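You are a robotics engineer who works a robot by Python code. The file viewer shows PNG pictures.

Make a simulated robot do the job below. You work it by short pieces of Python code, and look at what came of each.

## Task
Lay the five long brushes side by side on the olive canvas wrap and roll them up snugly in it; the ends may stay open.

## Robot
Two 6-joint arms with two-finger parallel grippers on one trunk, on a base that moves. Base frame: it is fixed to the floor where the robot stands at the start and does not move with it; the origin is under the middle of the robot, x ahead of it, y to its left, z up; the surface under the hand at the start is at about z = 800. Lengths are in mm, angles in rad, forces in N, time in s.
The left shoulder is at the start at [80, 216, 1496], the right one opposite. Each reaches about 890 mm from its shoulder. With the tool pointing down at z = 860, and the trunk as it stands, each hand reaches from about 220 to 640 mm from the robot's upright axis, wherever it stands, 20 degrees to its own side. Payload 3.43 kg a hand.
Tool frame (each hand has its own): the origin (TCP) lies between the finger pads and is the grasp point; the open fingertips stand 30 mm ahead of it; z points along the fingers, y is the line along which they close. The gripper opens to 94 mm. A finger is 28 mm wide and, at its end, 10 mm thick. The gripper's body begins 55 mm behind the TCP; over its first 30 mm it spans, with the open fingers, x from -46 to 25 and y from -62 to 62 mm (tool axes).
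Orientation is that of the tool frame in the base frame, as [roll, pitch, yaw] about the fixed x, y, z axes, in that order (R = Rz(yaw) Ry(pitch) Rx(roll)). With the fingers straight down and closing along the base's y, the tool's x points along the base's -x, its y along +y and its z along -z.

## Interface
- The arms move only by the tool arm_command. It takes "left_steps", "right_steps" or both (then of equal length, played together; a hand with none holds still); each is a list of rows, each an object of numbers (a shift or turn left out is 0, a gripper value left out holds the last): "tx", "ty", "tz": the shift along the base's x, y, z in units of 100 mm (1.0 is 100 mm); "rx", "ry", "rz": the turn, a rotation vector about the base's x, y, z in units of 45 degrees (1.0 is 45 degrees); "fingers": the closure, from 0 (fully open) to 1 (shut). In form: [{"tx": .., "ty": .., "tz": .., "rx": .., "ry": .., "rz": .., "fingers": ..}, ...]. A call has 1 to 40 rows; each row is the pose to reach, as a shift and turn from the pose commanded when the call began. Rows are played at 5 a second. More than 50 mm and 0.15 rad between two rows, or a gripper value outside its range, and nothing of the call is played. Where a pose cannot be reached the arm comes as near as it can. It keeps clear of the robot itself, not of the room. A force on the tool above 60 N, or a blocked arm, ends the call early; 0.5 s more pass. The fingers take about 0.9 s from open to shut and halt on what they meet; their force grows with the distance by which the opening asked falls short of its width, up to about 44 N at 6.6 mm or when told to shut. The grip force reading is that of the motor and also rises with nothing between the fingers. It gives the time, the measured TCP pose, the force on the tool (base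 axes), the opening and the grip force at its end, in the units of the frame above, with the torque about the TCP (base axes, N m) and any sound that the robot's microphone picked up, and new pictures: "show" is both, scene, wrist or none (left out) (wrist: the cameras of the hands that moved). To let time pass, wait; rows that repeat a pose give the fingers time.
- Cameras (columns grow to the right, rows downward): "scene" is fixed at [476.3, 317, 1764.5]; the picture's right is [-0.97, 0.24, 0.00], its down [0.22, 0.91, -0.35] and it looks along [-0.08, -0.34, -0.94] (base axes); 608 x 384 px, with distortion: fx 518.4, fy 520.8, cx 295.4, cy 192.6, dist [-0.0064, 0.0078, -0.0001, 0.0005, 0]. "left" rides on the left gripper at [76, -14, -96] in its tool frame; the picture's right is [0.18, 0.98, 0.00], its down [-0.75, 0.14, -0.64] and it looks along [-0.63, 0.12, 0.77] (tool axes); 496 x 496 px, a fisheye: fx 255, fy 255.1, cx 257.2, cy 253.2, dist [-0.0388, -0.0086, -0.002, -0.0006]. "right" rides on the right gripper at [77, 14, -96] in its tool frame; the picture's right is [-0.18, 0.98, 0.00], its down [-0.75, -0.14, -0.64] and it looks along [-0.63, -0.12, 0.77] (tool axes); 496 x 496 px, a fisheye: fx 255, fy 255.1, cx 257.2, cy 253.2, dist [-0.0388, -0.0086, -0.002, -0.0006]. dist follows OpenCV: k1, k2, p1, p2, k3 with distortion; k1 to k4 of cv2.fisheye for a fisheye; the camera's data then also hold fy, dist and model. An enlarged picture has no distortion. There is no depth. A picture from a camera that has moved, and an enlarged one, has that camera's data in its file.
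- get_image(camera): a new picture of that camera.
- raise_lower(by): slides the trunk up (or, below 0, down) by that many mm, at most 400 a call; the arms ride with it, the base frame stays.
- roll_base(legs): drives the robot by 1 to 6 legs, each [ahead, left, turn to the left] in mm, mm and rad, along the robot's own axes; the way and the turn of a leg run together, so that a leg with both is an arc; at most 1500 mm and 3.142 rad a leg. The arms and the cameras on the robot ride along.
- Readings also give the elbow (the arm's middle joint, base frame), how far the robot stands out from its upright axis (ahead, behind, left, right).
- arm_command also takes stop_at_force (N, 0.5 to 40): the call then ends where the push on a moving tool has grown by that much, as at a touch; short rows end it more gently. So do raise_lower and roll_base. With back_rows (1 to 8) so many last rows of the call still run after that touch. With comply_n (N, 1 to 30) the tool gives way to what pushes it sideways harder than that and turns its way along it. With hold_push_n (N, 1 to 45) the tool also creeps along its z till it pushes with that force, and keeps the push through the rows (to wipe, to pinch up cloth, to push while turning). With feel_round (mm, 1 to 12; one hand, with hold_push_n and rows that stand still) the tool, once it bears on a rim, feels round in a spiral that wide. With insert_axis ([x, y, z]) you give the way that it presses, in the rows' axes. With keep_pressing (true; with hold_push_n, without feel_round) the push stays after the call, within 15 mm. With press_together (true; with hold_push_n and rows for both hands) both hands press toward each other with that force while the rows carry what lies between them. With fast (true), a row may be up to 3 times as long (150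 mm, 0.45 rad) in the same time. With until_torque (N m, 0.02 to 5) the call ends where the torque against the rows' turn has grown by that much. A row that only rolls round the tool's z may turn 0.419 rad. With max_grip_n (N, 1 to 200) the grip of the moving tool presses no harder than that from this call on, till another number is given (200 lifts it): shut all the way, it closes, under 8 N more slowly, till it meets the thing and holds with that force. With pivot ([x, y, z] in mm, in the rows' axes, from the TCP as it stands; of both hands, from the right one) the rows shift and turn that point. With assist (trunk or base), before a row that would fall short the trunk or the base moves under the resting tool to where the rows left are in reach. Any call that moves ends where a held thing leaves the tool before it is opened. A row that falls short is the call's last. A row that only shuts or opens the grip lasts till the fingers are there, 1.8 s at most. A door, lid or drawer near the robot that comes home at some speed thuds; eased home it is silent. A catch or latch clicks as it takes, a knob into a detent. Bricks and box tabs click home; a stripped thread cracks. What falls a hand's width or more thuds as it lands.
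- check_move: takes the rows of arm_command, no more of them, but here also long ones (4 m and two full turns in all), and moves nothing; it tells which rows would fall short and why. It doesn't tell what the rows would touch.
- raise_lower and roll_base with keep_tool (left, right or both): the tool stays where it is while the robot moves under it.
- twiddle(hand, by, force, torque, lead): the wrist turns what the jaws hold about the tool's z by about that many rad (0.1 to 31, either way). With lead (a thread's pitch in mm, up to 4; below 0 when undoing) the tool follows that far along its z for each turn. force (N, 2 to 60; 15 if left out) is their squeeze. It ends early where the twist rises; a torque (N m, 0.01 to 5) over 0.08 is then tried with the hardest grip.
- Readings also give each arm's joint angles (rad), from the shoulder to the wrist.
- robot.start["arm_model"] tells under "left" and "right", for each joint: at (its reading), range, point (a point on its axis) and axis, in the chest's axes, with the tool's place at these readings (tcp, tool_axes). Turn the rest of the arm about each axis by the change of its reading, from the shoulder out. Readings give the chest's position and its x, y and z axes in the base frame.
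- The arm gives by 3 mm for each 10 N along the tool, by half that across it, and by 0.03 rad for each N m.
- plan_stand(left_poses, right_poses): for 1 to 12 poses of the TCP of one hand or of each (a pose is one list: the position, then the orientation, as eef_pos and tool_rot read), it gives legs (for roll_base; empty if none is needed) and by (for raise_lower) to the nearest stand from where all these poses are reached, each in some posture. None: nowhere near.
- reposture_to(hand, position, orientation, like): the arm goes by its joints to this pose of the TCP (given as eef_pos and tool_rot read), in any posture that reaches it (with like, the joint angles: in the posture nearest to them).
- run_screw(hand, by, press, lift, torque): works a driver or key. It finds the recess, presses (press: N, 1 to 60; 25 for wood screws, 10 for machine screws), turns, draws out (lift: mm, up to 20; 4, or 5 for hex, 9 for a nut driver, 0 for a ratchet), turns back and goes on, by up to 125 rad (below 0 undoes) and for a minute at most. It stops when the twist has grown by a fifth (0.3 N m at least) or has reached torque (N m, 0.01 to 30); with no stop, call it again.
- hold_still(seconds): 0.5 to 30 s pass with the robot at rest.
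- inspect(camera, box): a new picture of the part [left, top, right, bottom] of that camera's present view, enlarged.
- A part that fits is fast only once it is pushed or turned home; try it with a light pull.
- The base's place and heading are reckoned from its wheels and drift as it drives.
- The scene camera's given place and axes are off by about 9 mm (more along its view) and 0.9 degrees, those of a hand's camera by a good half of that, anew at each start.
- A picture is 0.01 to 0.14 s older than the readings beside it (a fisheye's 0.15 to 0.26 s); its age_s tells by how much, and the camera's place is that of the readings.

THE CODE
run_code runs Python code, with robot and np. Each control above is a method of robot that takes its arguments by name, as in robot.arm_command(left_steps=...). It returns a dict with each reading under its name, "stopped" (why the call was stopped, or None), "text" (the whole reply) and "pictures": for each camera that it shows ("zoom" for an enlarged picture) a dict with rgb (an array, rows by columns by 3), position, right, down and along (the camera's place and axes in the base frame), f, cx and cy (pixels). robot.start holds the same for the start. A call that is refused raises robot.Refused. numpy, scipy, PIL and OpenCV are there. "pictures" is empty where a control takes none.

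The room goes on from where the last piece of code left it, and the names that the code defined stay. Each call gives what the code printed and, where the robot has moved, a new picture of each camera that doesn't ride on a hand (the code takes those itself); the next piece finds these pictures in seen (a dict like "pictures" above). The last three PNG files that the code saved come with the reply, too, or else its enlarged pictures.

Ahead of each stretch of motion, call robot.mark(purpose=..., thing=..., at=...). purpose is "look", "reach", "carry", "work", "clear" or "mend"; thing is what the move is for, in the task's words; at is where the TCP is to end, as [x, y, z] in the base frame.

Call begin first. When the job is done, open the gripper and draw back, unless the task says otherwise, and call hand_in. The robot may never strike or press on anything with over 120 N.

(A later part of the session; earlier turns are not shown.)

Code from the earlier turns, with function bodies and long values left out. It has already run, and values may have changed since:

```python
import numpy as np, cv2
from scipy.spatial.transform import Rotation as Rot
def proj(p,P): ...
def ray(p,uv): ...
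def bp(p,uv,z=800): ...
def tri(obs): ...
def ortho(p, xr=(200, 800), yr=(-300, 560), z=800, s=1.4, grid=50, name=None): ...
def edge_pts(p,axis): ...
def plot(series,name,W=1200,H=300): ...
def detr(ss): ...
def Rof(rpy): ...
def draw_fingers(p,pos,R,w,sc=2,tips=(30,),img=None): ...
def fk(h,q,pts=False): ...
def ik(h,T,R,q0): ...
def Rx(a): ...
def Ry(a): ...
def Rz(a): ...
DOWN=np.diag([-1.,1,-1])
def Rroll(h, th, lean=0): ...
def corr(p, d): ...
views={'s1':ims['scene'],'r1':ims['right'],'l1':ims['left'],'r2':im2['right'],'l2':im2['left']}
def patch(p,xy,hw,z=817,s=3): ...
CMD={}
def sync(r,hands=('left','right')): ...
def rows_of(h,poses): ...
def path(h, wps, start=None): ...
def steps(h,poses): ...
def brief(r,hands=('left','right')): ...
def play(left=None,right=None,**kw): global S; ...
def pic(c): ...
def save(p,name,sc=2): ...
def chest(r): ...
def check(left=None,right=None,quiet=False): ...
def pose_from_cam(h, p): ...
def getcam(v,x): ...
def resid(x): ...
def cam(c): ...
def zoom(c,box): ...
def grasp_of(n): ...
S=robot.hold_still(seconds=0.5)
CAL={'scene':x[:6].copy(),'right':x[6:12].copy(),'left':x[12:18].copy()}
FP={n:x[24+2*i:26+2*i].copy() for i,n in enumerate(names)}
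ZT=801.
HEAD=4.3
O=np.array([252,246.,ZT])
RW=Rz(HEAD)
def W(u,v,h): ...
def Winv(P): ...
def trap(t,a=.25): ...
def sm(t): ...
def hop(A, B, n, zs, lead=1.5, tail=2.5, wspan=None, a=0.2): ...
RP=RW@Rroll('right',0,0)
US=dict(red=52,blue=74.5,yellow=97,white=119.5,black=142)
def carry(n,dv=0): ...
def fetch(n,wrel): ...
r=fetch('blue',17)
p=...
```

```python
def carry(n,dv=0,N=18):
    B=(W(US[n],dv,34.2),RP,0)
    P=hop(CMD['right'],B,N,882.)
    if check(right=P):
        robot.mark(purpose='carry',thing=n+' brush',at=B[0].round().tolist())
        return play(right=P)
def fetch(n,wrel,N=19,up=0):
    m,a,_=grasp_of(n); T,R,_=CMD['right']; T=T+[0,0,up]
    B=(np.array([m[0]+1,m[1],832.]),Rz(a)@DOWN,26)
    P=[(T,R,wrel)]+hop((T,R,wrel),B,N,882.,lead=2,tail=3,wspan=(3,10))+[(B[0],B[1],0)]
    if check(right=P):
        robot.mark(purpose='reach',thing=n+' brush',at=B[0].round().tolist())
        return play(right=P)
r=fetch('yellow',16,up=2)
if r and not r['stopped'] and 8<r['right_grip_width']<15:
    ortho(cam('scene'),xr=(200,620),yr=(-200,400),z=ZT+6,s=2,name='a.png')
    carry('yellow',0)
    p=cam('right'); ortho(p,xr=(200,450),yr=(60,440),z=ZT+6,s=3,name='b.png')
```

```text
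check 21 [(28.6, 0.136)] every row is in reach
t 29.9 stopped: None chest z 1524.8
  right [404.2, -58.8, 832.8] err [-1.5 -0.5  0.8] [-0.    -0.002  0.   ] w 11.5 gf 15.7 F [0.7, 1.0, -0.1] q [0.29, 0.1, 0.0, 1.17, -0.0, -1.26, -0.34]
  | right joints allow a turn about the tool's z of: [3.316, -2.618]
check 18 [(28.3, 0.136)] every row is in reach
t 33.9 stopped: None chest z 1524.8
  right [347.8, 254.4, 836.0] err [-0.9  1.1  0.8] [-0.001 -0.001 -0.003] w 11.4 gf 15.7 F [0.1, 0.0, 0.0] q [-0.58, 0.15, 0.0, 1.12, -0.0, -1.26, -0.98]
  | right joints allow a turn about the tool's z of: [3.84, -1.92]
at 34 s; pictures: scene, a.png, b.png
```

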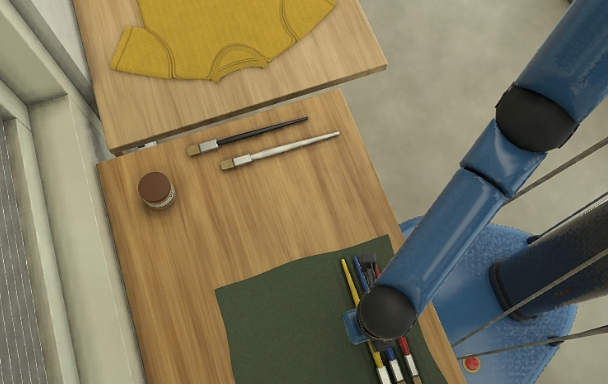

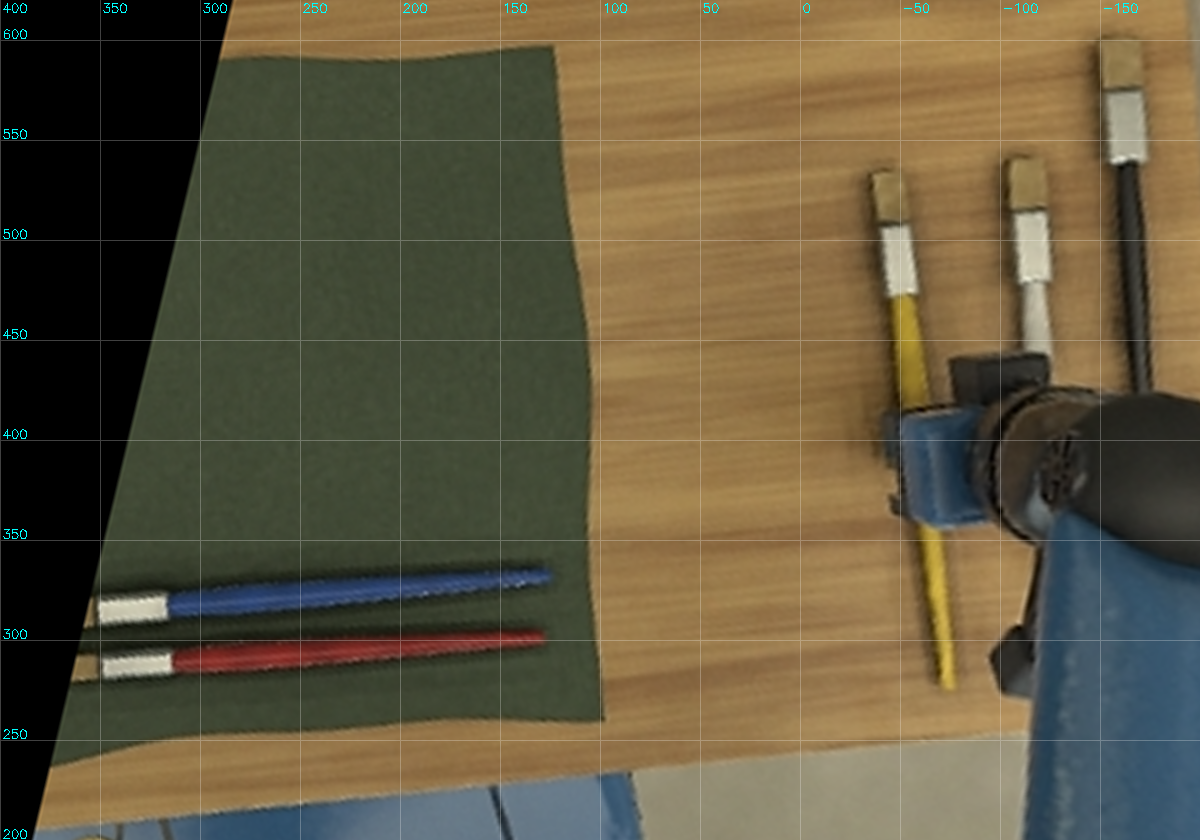

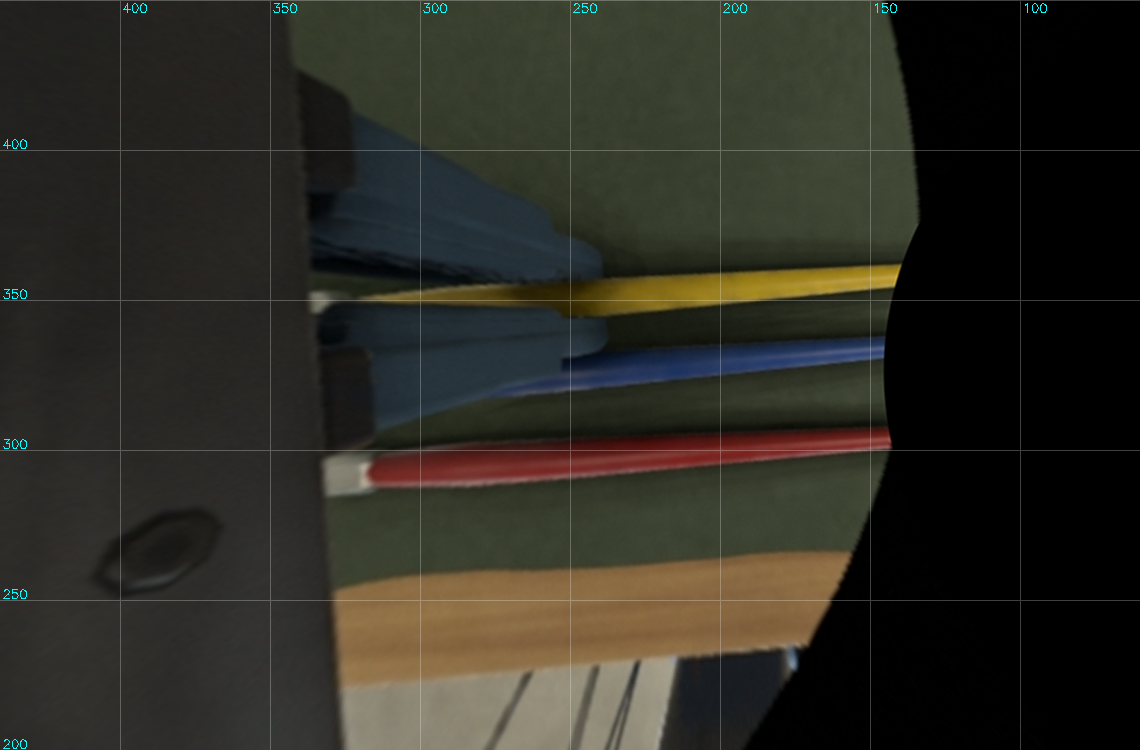

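```python
def fetch(n,wrel,N=20,up=0,fw=1.2):
    m,a,_=grasp_of(n); T,R,_=CMD['right']; T=T+[fw,0,up]
    B=(np.array([m[0]+1,m[1],832.]),Rz(a)@DOWN,26)
    P=[(T,R,wrel)]+hop((T,R,wrel),B,N,882.,lead=2,tail=3,wspan=(3,10))+[(B[0],B[1],0)]
    if check(right=P):
        robot.mark(purpose='reach',thing=n+' brush',at=B[0].round().tolist())
        return play(right=P)
r=fetch('white',15.3,up=0.5)
if r and not r['stopped'] and 8<r['right_grip_width']<15:
    ortho(cam('scene'),xr=(200,620),yr=(-200,400),z=ZT+6,s=2,name='a.png')
    carry('white',0)
    p=cam('right'); ortho(p,xr=(200,450),yr=(60,440),z=ZT+6,s=3,name='b.png')
```

```text
check 22 [(31.7, 0.132)] every row is in reach
t 40.4 stopped: None chest z 1524.8
  right [417.6, -123.0, 834.8] err [-0.5 -2.6  2.8] [ 0.002 -0.005 -0.002] w 11.5 gf 15.0 F [-0.1, 0.5, 1.4] q [0.44, 0.2, 0.0, 1.04, 0.0, -1.24, -0.43]
  | right joints allow a turn about the tool's z of: [3.316, -2.443]
check 18 [(33.8, 0.141)] every row is in reach
t 44.5 stopped: None chest z 1524.7
  right [371.4, 255.3, 839.5] err [0.2 0.3 4.3] [ 0.004 -0.001  0.001] w 11.5 gf 15.2 F [1.0, -2.2, 14.1] q [-0.55, 0.2, 0.0, 1.06, 0.0, -1.26, -1.02]
  | right joints allow a turn about the tool's z of: [4.014, -1.92]
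at 45 s; pictures: scene, a.png, b.png
```

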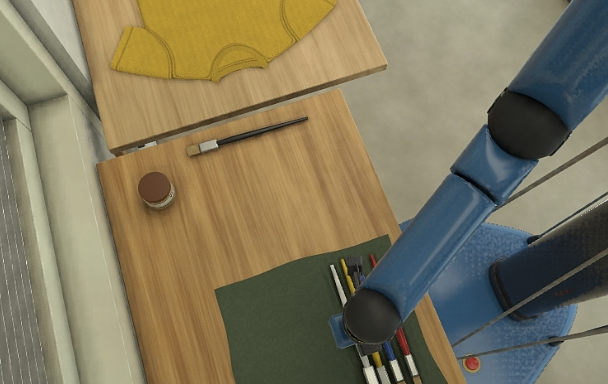

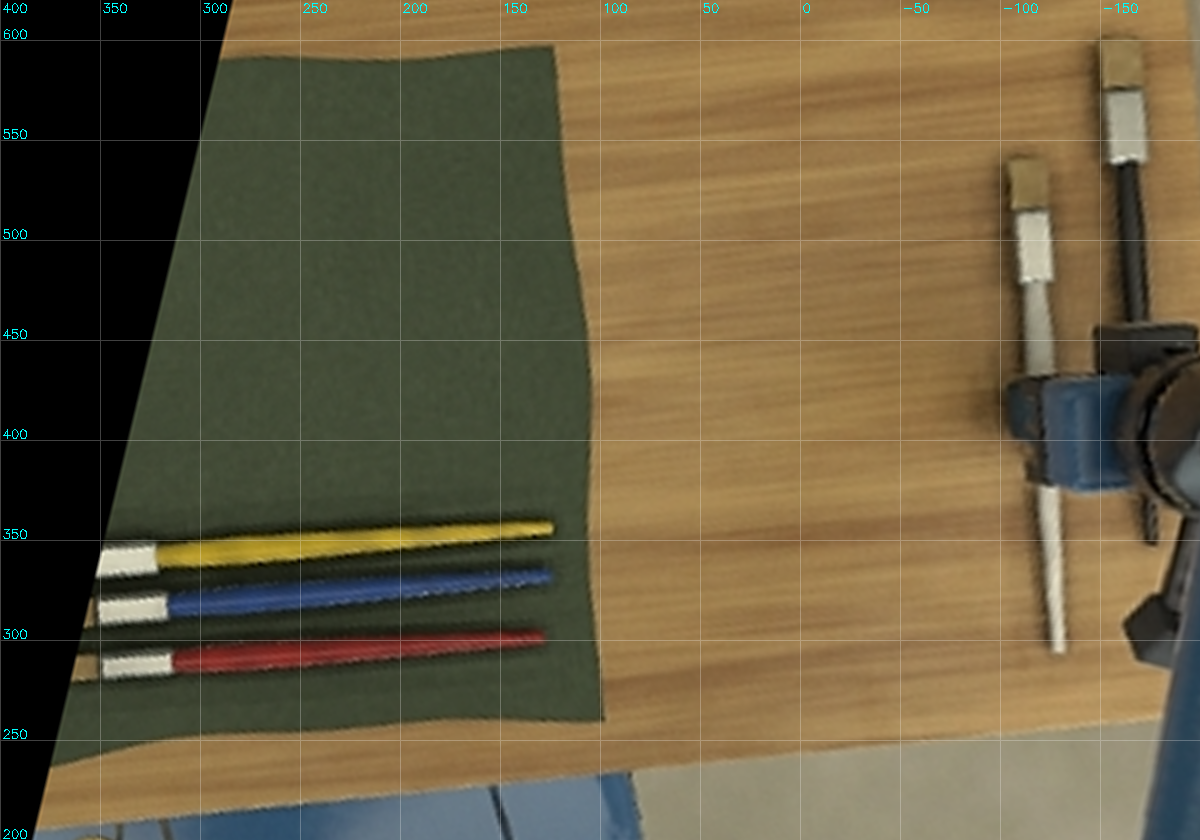

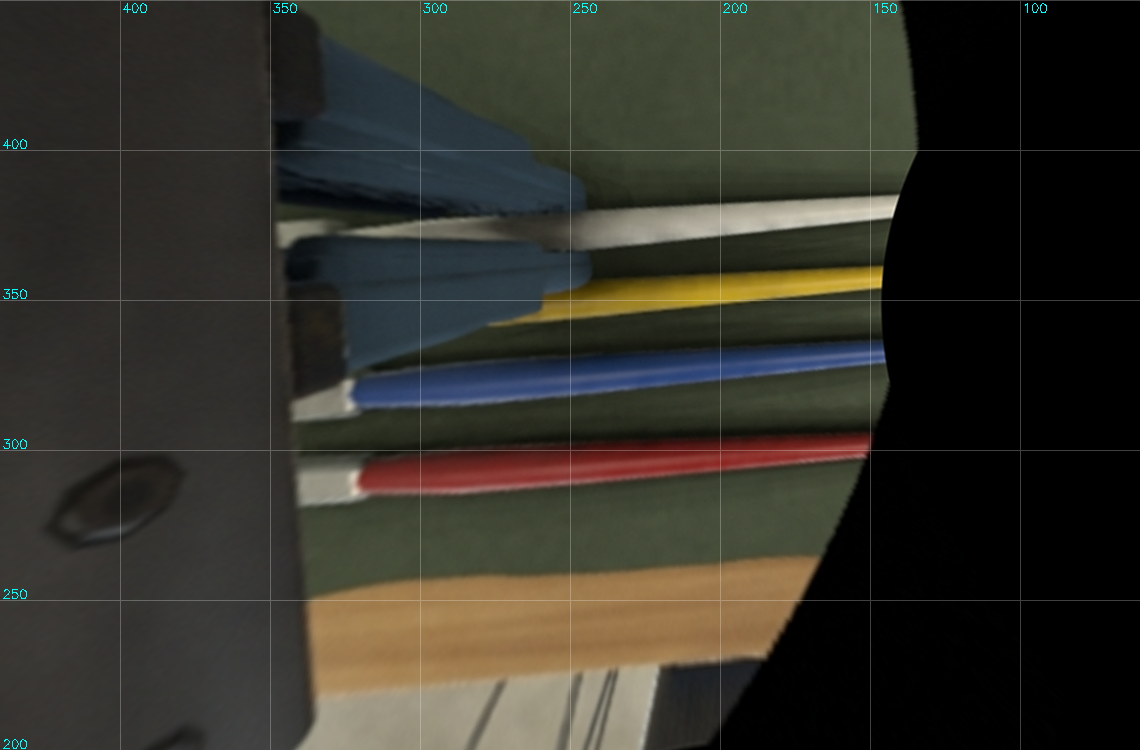

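```python
US['black']=144.5
r=fetch('black',15.3,N=20,up=4.5,fw=0.5)
if r and not r['stopped'] and 8<r['right_grip_width']<15:
    ortho(cam('scene'),xr=(200,620),yr=(-200,400),z=ZT+6,s=2,name='a.png')
    carry('black',0,N=19)
    p=cam('right'); ortho(p,xr=(200,450),yr=(60,440),z=ZT+6,s=3,name='b.png')
```

```text
check 22 [(36.3, 0.131)] every row is in reach
t 50.8 stopped: None chest z 1523.6
  right [476.6, -167.3, 830.4] err [-0.4  0.1 -1.6] [ 0.002 -0.002  0.001] w 11.4 gf 17.3 F [-0.7, 0.2, 1.0] q [0.49, 0.52, 0.0, 0.52, 0.0, -1.04, -0.49]
  | right joints allow a turn about the tool's z of: [3.491, -2.443]
check 19 [(36.0, 0.131)] every row is in reach
t 54.9 stopped: None chest z 1523.6
  right [395.7, 255.9, 836.1] err [-0.4 -0.9  0.9] [ 0.001  0.002 -0.003] w 11.4 gf 17.7 F [-0.1, -0.8, -0.1] q [-0.52, 0.28, 0.0, 0.93, 0.0, -1.21, -1.04]
  | right joints allow a turn about the tool's z of: [4.014, -1.92]
at 55 s; pictures: scene, a.png, b.png
```

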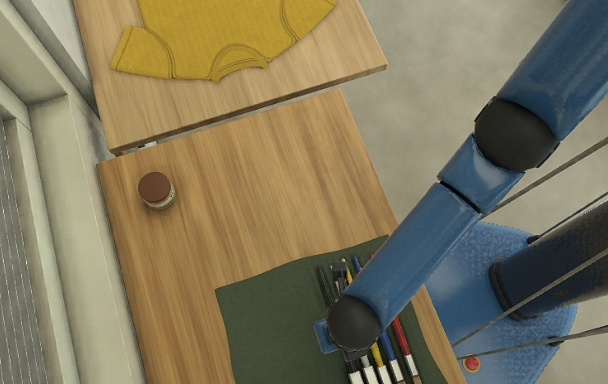

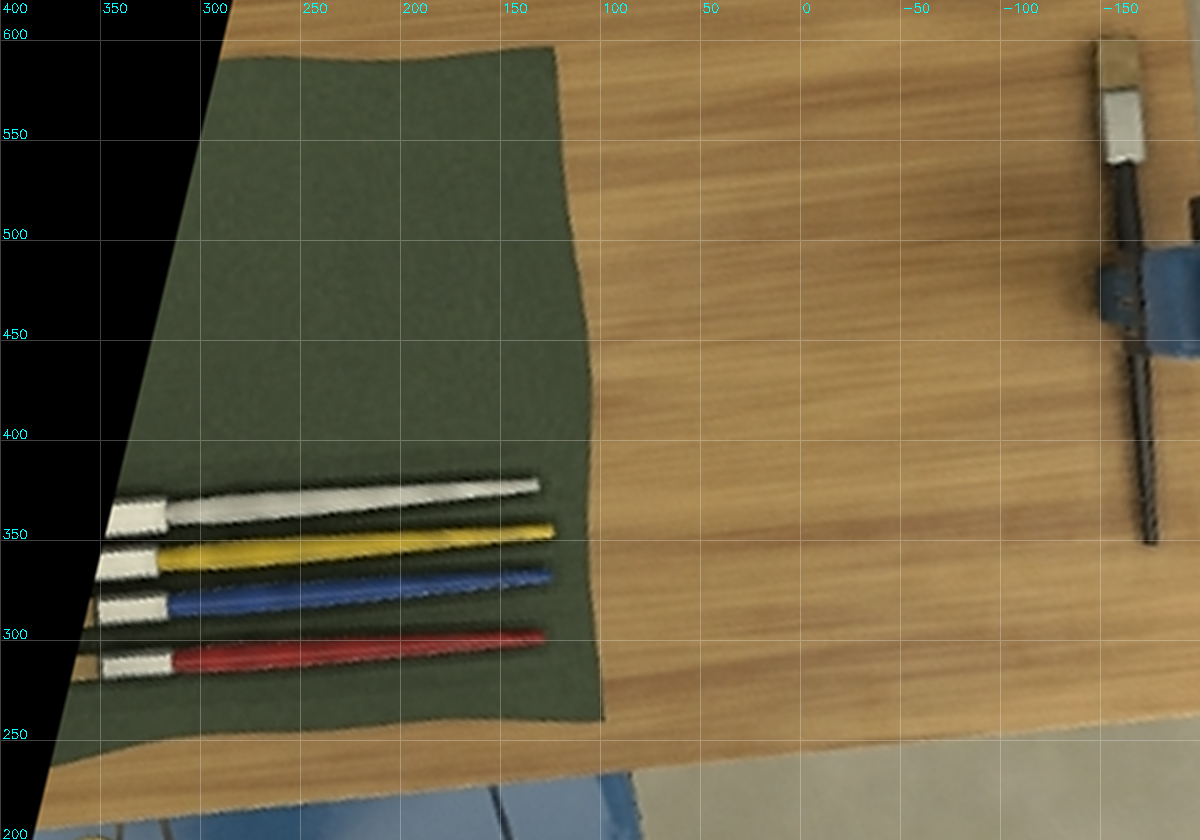

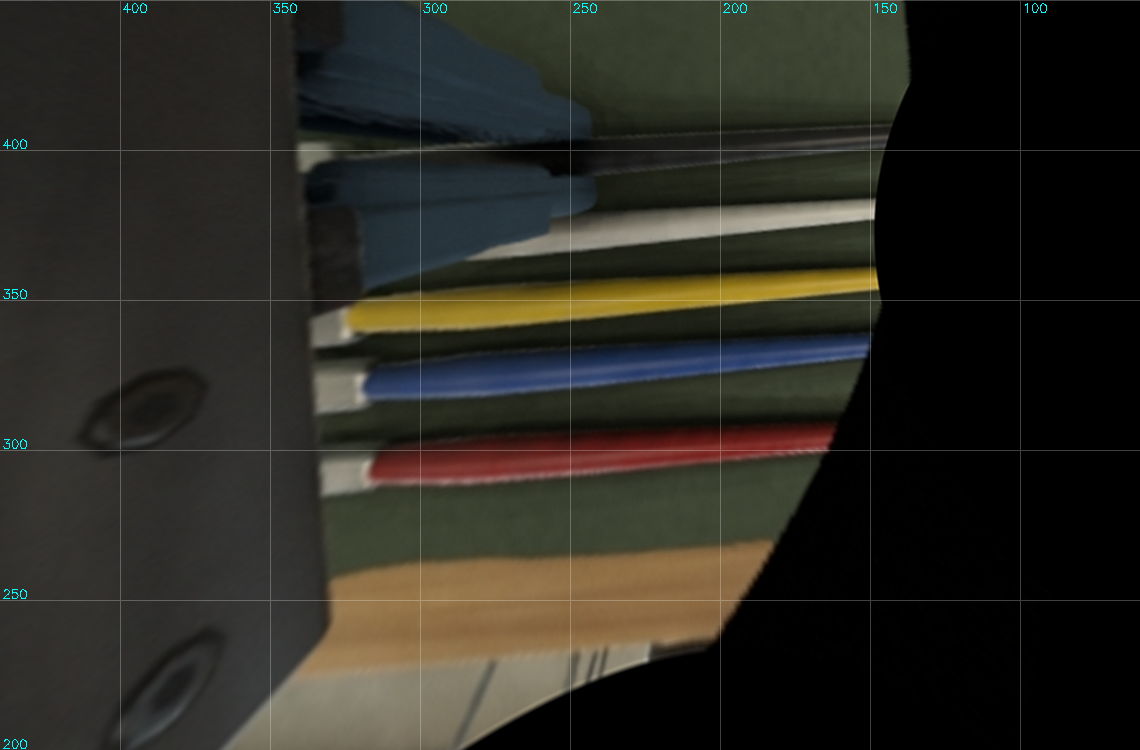

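```python
RPL=RW@Rroll('left',0,0); VH=72
T,R,_=CMD['right']; T=T+[1,0,.5]
BRt=(W(8,-VH,46),RP,27); BL=(W(8,VH,46),RPL,27)
PR=[(T,R,15.3)]+hop((T,R,15.3),BRt,12,880.,lead=2,tail=2.5,wspan=(3,9))+[BRt]
PL=path('left',[(W(16,VH+25,95),RPL,32,9),(*BL,4)])+[BL]
if check(left=PL,right=PR):
    robot.mark(purpose='reach',thing='near edge of the olive canvas wrap',at=W(20,-VH,32).round().tolist())
    play(left=PL,right=PR)
    pl=cam('left'); pr=cam('right')
    save(np.hstack([pl['rgb'],pr['rgb']]),'a.png',1.5)
    ortho(pl,xr=(200,450),yr=(60,440),z=ZT+2,s=3,name='b.png');ortho(pr,xr=(200,450),yr=(60,440),z=ZT+2,s=3,name='c.png')
```

```text
check 14 [(29.4, 0.015), (26.4, 0.0)] every row is in reach
t 58.0 stopped: None chest z 1523.6
  left [255.2, 318.4, 848.7] err [0.6 0.  1.7] [-0.003  0.    -0.003] w 27.0 gf 0.0 F [0.1, -0.8, 0.2] q [-0.57, -0.18, 0.0, 1.52, 0.0, -1.34, -1.0]
  right [265.9, 174.7, 847.7] err [ 0.5 -0.1  0.7] [ 0.001 -0.007  0.004] w 26.3 gf 0.1 F [-0.8, 0.8, -0.2] q [-0.55, -0.2, 0.0, 1.54, -0.0, -1.33, -1.03]
  | left joints allow a turn about the tool's z of: [1.92, -4.014]
  | right joints allow a turn about the tool's z of: [4.014, -1.92]
at 58 s; pictures: scene, a.png, b.png, c.png
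```

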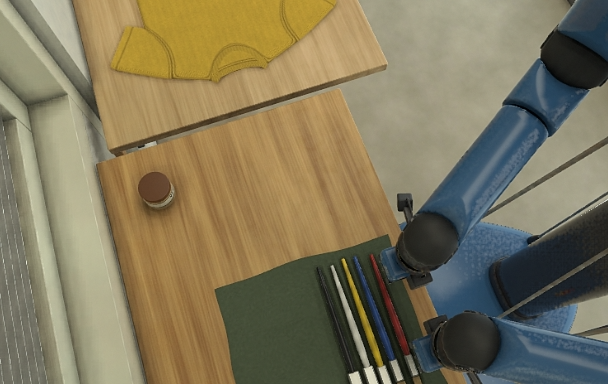

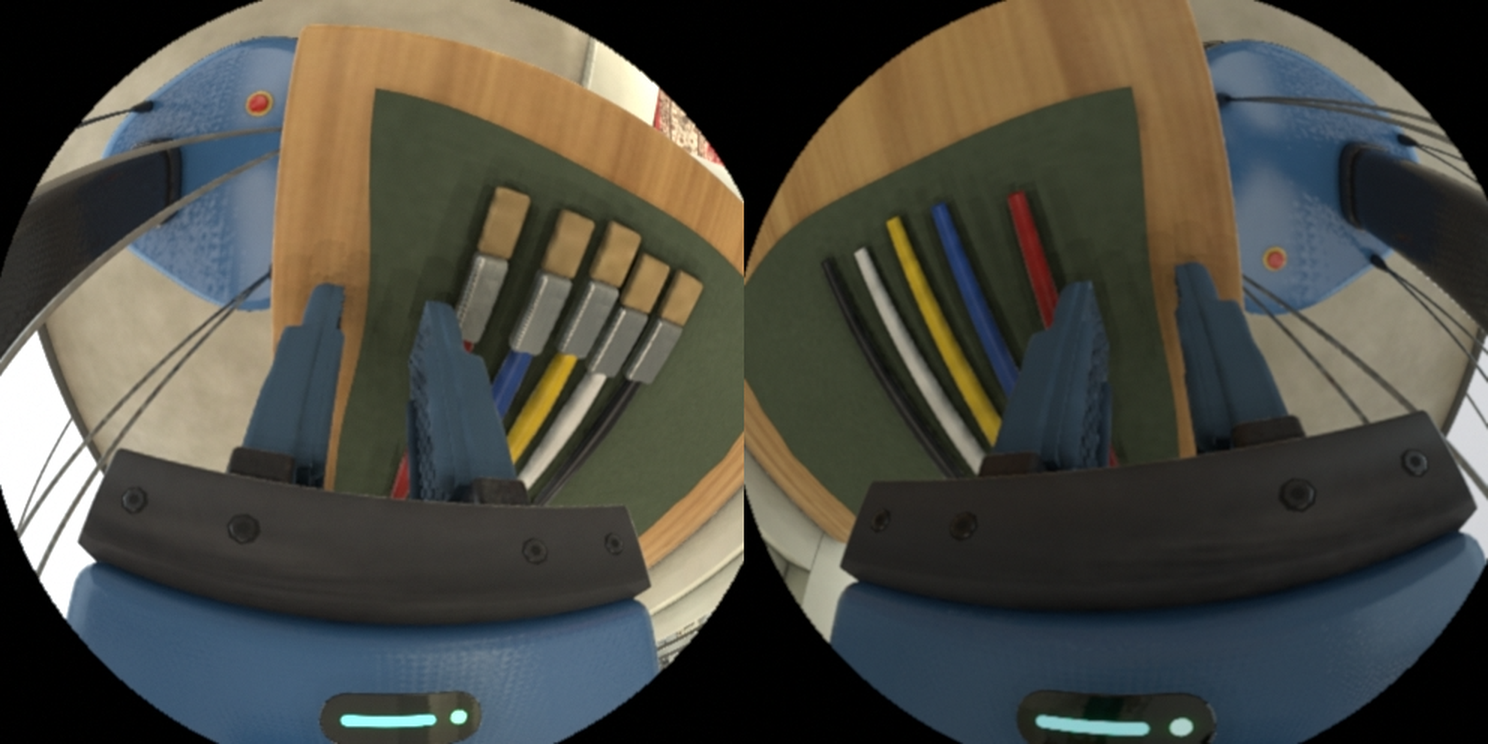

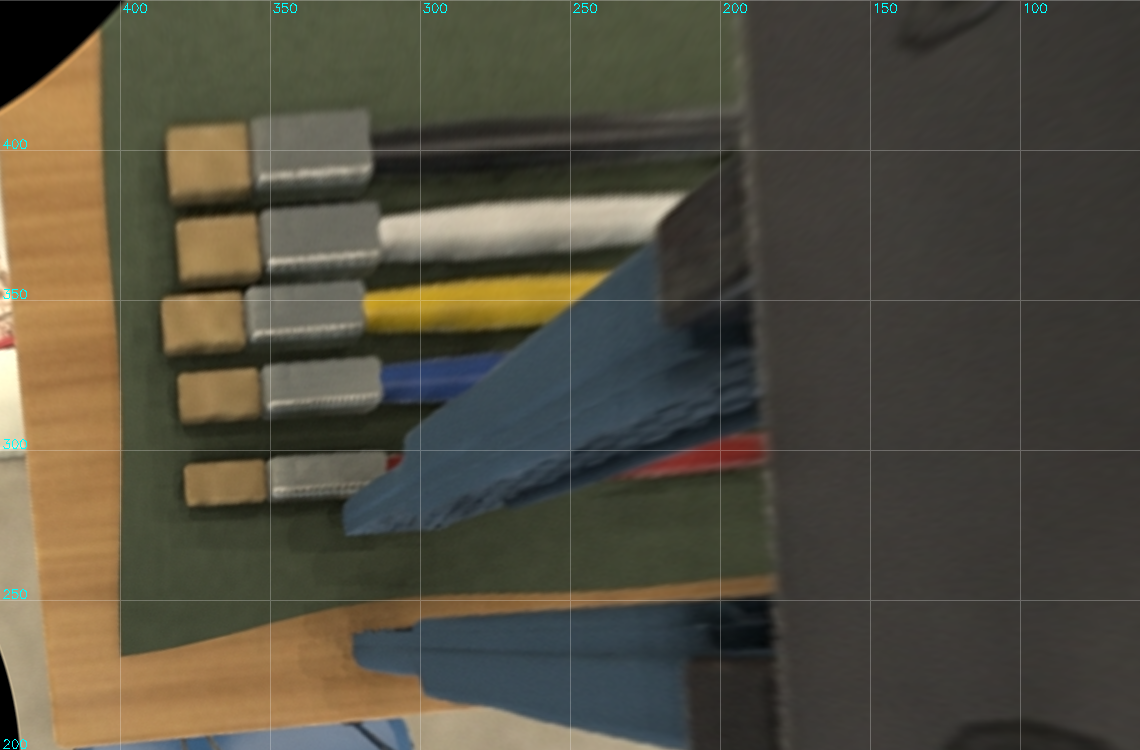

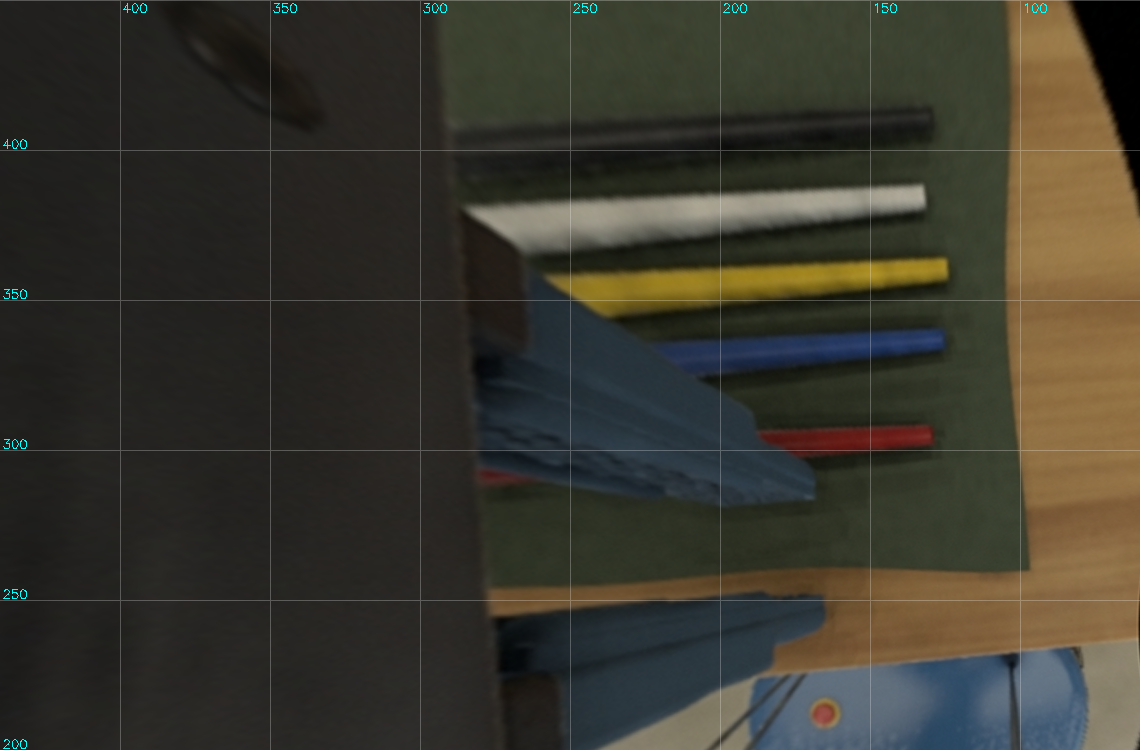

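```python
def both(f):
    return f('left',1),f('right',-1)
RR={'left':RPL,'right':RP}
PL,PR=both(lambda h,s: path(h,[(W(8.5,s*VH,36.5),RR[h],28,2),(W(21,s*VH,35.5),RR[h],28,3),(W(22,s*VH,33),RR[h],28,2)]))
if check(left=PL,right=PR):
    play(left=PL,right=PR)
    pl=cam('left'); pr=cam('right')
    save(np.hstack([pl['rgb'],pr['rgb']]),'a.png',1.5)
```

```text
check 7 [(5.7, 0.0), (5.7, 0.0)] every row is in reach
t 60.2 stopped: None chest z 1523.6
  left [269.6, 318.8, 834.1] err [ 1.1 -0.6  0.1] [-0.003  0.002 -0.003] w 28.0 gf 0.0 F [0.4, -0.1, -0.4] q [-0.55, -0.13, 0.0, 1.43, 0.0, -1.3, -1.03]
  right [278.4, 175.2, 834.7] err [-0.9 -0.7  0.7] [ 0.    -0.005  0.004] w 30.4 gf 0.0 F [0.0, -0.1, 0.9] q [-0.52, -0.15, 0.0, 1.45, 0.0, -1.29, -1.06]
  | left joints allow a turn about the tool's z of: [1.92, -4.014]
  | right joints allow a turn about the tool's z of: [4.014, -1.92]
at 60 s; pictures: scene, a.png
```

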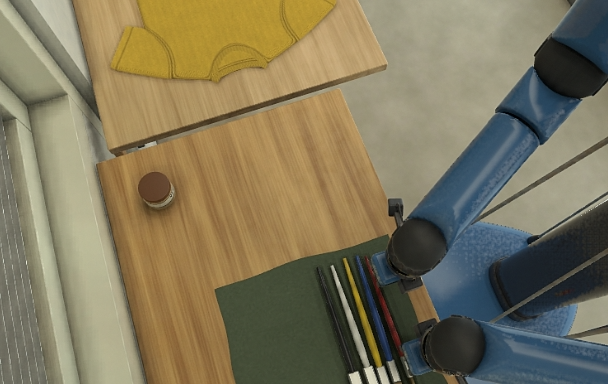

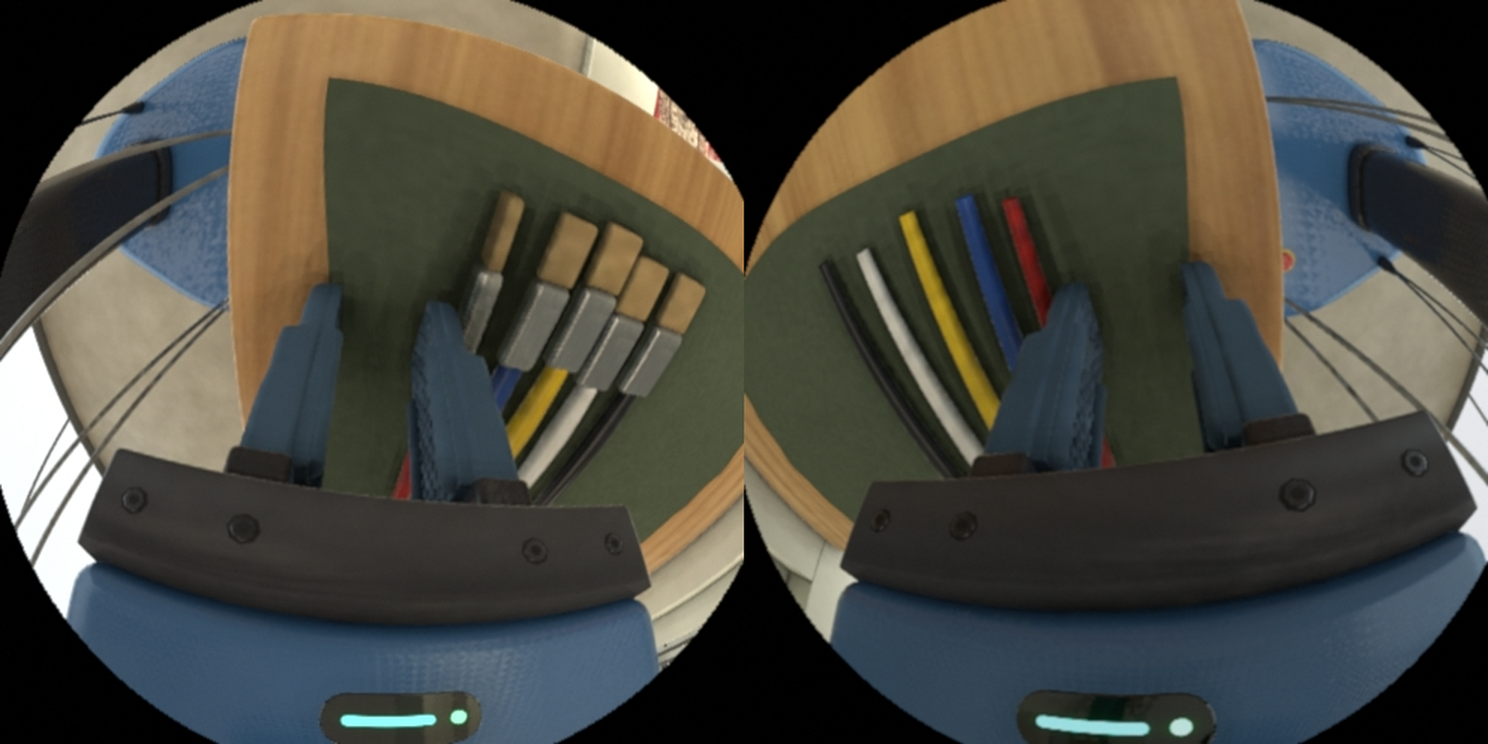

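```python
PL,PR=both(lambda h,s:[(CMD[h][0]+RW@[1 if s>0 else 3.5,0,0],RR[h],w) for w in (28,28,28,28,0,0)])
robot.mark(purpose='work',thing='near edge of the olive canvas wrap',at=PR[-1][0].round().tolist())
prev={h:CMD[h][0].copy() for h in CMD}
r=play(left=PL,right=PR,hold_push_n=5,max_grip_n=15)
pl=cam('left'); pr=cam('right')
save(np.hstack([pl['rgb'],pr['rgb']]),'a.png',1.5)
save(np.hstack([zoom('left',[170,110,330,270])['rgb'],zoom('right',[170,110,330,270])['rgb']]),'b.png',1.5)
```

```text
t 63.3 stopped: None chest z 1525.2
  left [270.9, 318.3, 831.7] err [ 1.4 -1.2 -2.3] [-0.002 -0.001 -0.004] w 1.8 gf 17.2 F [0.1, 1.4, 5.5] q [-0.55, -0.12, 0.0, 1.41, 0.0, -1.28, -1.03]
  right [282.2, 175.6, 830.9] err [-0.6 -0.5 -3.1] [0.003 0.002 0.003] w 1.5 gf 24.5 F [-1.2, 1.6, 4.7] q [-0.51, -0.13, 0.0, 1.42, 0.0, -1.29, -1.06]
  | left joints allow a turn about the tool's z of: [1.92, -4.014]
  | right joints allow a turn about the tool's z of: [4.014, -1.92]
at 63 s; pictures: scene, a.png, b.png
```

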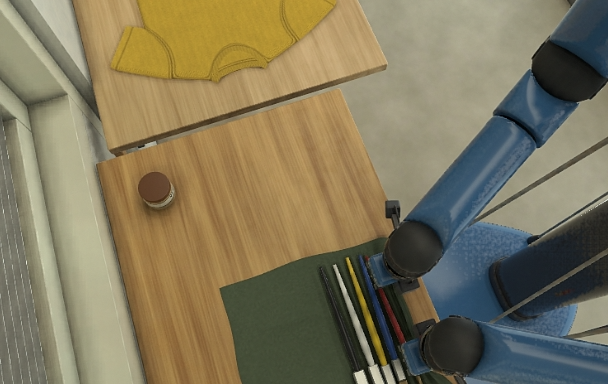

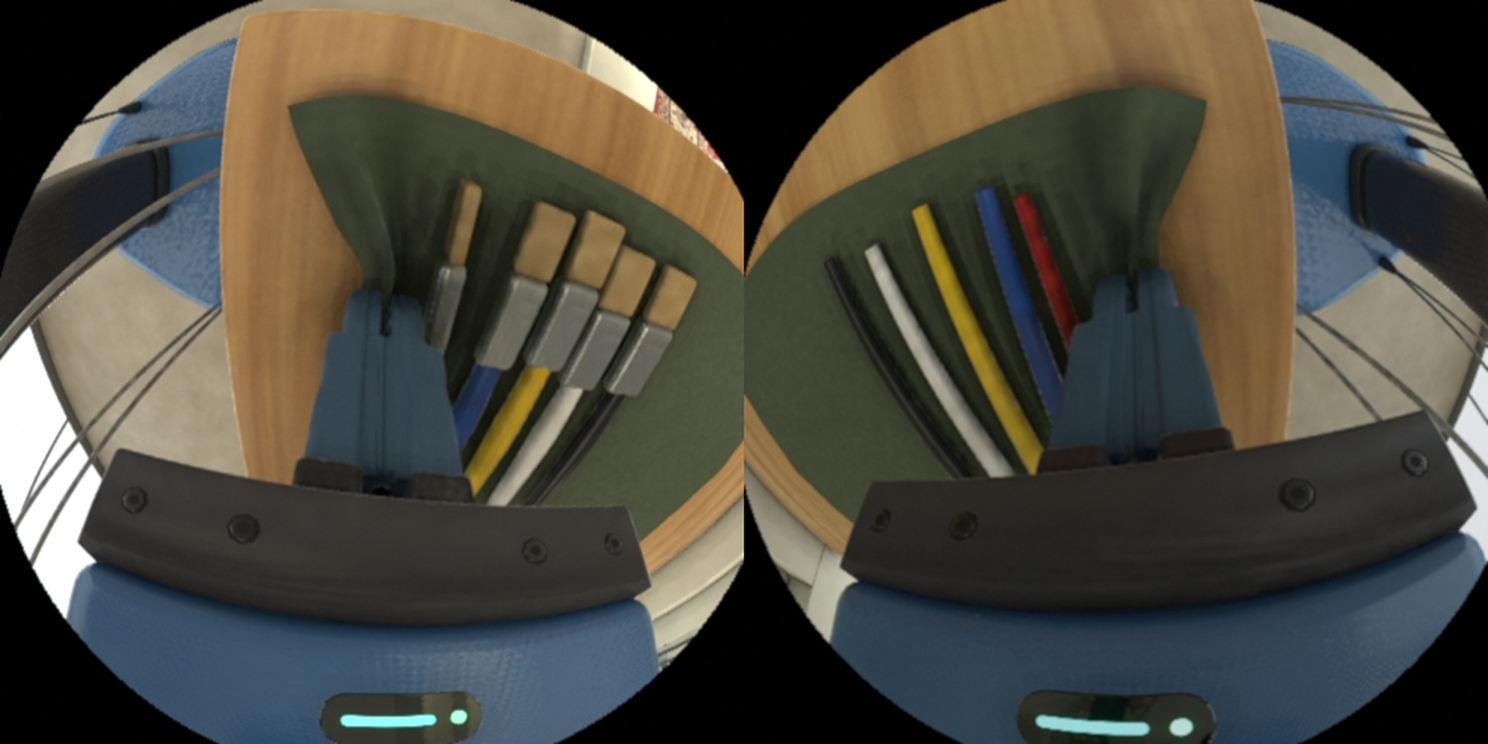

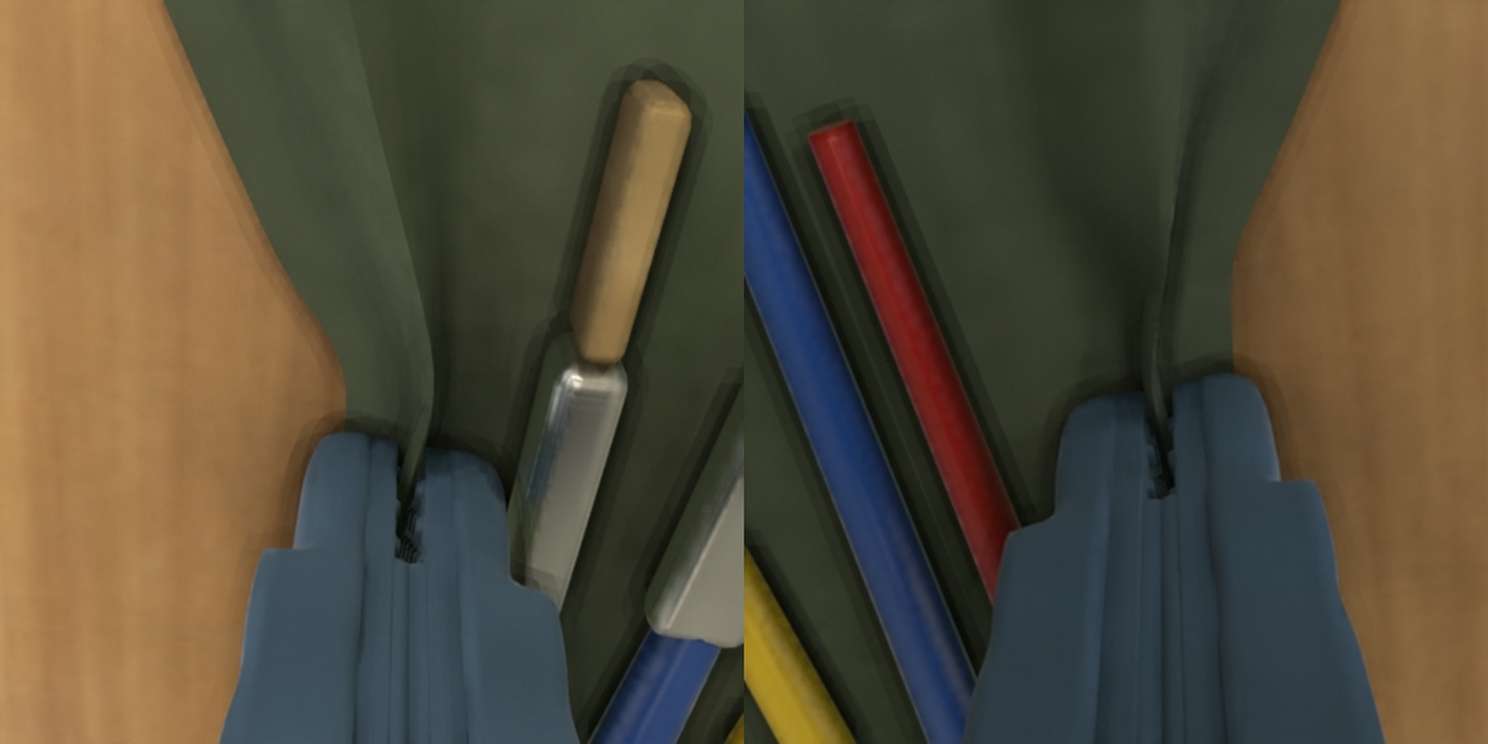

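```python
def wortho(p,ur=(-20,220),vr=(-175,175),h=5,s=3,grid=20):
    H=int((ur[1]-ur[0])*s); Wd=int((vr[1]-vr[0])*s)
    U=ur[1]-(np.arange(H)+.5)/s; V=vr[1]-(np.arange(Wd)+.5)/s
    P=np.stack(np.broadcast_arrays(U[:,None],V[None,:],np.full((1,1),h)),-1).astype(float)@RW.T+O
    uv=proj(p,P).astype(np.float32); o=cv2.remap(p['rgb'],uv[...,0],uv[...,1],cv2.INTER_CUBIC)
    o=cv2.convertScaleAbs(o,alpha=1.35); ov=o.copy()
    us=range(int(np.ceil(ur[0]/grid)*grid),int(ur[1])+1,grid); vs=range(int(np.ceil(vr[0]/grid)*grid),int(vr[1])+1,grid)
    for u in us: cv2.line(ov,(0,int((ur[1]-u)*s)),(Wd,int((ur[1]-u)*s)),(255,255,255),1)
    for v in vs: cv2.line(ov,(int((vr[1]-v)*s),0),(int((vr[1]-v)*s),H),(255,255,255),1)
    o=cv2.addWeighted(ov,.18,o,.82,0)
    for u in us: cv2.putText(o,str(u),(2,int((ur[1]-u)*s)-2),0,.42,(0,255,255),1)
    for v in vs: cv2.putText(o,str(v),(int((vr[1]-v)*s)+2,12),0,.4,(0,255,255),1)
    return o
def bright(im,a=1.45): return cv2.convertScaleAbs(im,alpha=a)
def look(h=8,ur=(-20,220),sbox=[290,235,470,384]):
    global pl,pr,ps
    pl=cam('left'); pr=cam('right'); ps=zoom('scene',sbox)
    save(bright(np.hstack([pl['rgb'][:400],pr['rgb'][:400]])),'a.png',1.6)
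    save(np.hstack([wortho(pl,ur,(0,175),h),wortho(pr,ur,(-175,0),h)]),'b.png',1)
    save(bright(ps['rgb']),'c.png',1.6)
    for k in ('left','right'): print(k,'tips at',Winv(np.array(S[k+'_eef_pos'])+Rof(S[k+'_tool_rot'])[:,2]*30).round(1))
for h in CMD: CMD[h][0][2]-=1.5; CMD[h][2]=0
def tipp(h,u,ht,th=0,v=None,lean=0,a=0):
    # pose with the point a mm behind the fingertips at (u,v,ht)
    s=1 if h=='left' else -1; R=RW@Rroll(h,th,lean)
    return W(u,s*VH if v is None else v,ht)-R[:,2]*(30-a),R
PL,PR=both(lambda h,s: path(h,[(*tipp(h,27,14),0,2),(*tipp(h,50,38),0,3),(*tipp(h,78,62),0,4)]))
if check(left=PL,right=PR):
    robot.mark(purpose='work',thing='flap of the olive canvas wrap',at=tipp('right',155,5)[0].round().tolist())
    play(left=PL+PL[-1:],right=PR+PR[-1:]); look()
```

```text
check 9 [(12.2, 0.002), (12.3, 0.002)] every row is in reach
t 65.6 stopped: None chest z 1525.2
  left [323.5, 324.5, 892.7] err [-0.9  0.9 -0.3] [-0.003 -0.002  0.006] w 1.8 gf 17.1 F [0.1, -0.1, 0.0] q [-0.46, -0.05, 0.0, 1.54, 0.0, -1.49, -1.11]
  right [335.1, 182.2, 895.4] err [-0.1  2.1  2.4] [ 0.001 -0.005 -0.003] w 1.5 gf 24.4 F [0.1, 0.9, 0.0] q [-0.44, -0.06, 0.0, 1.55, 0.0, -1.49, -1.13]
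  | left joints allow a turn about the tool's z of: [1.745, -4.014]
  | right joints allow a turn about the tool's z of: [4.014, -1.745]
left tips at [77.2 72.8 61.7]
right tips at [ 78.2 -69.8  64.4]
at 66 s; pictures: scene, a.png, b.png, c.png
```

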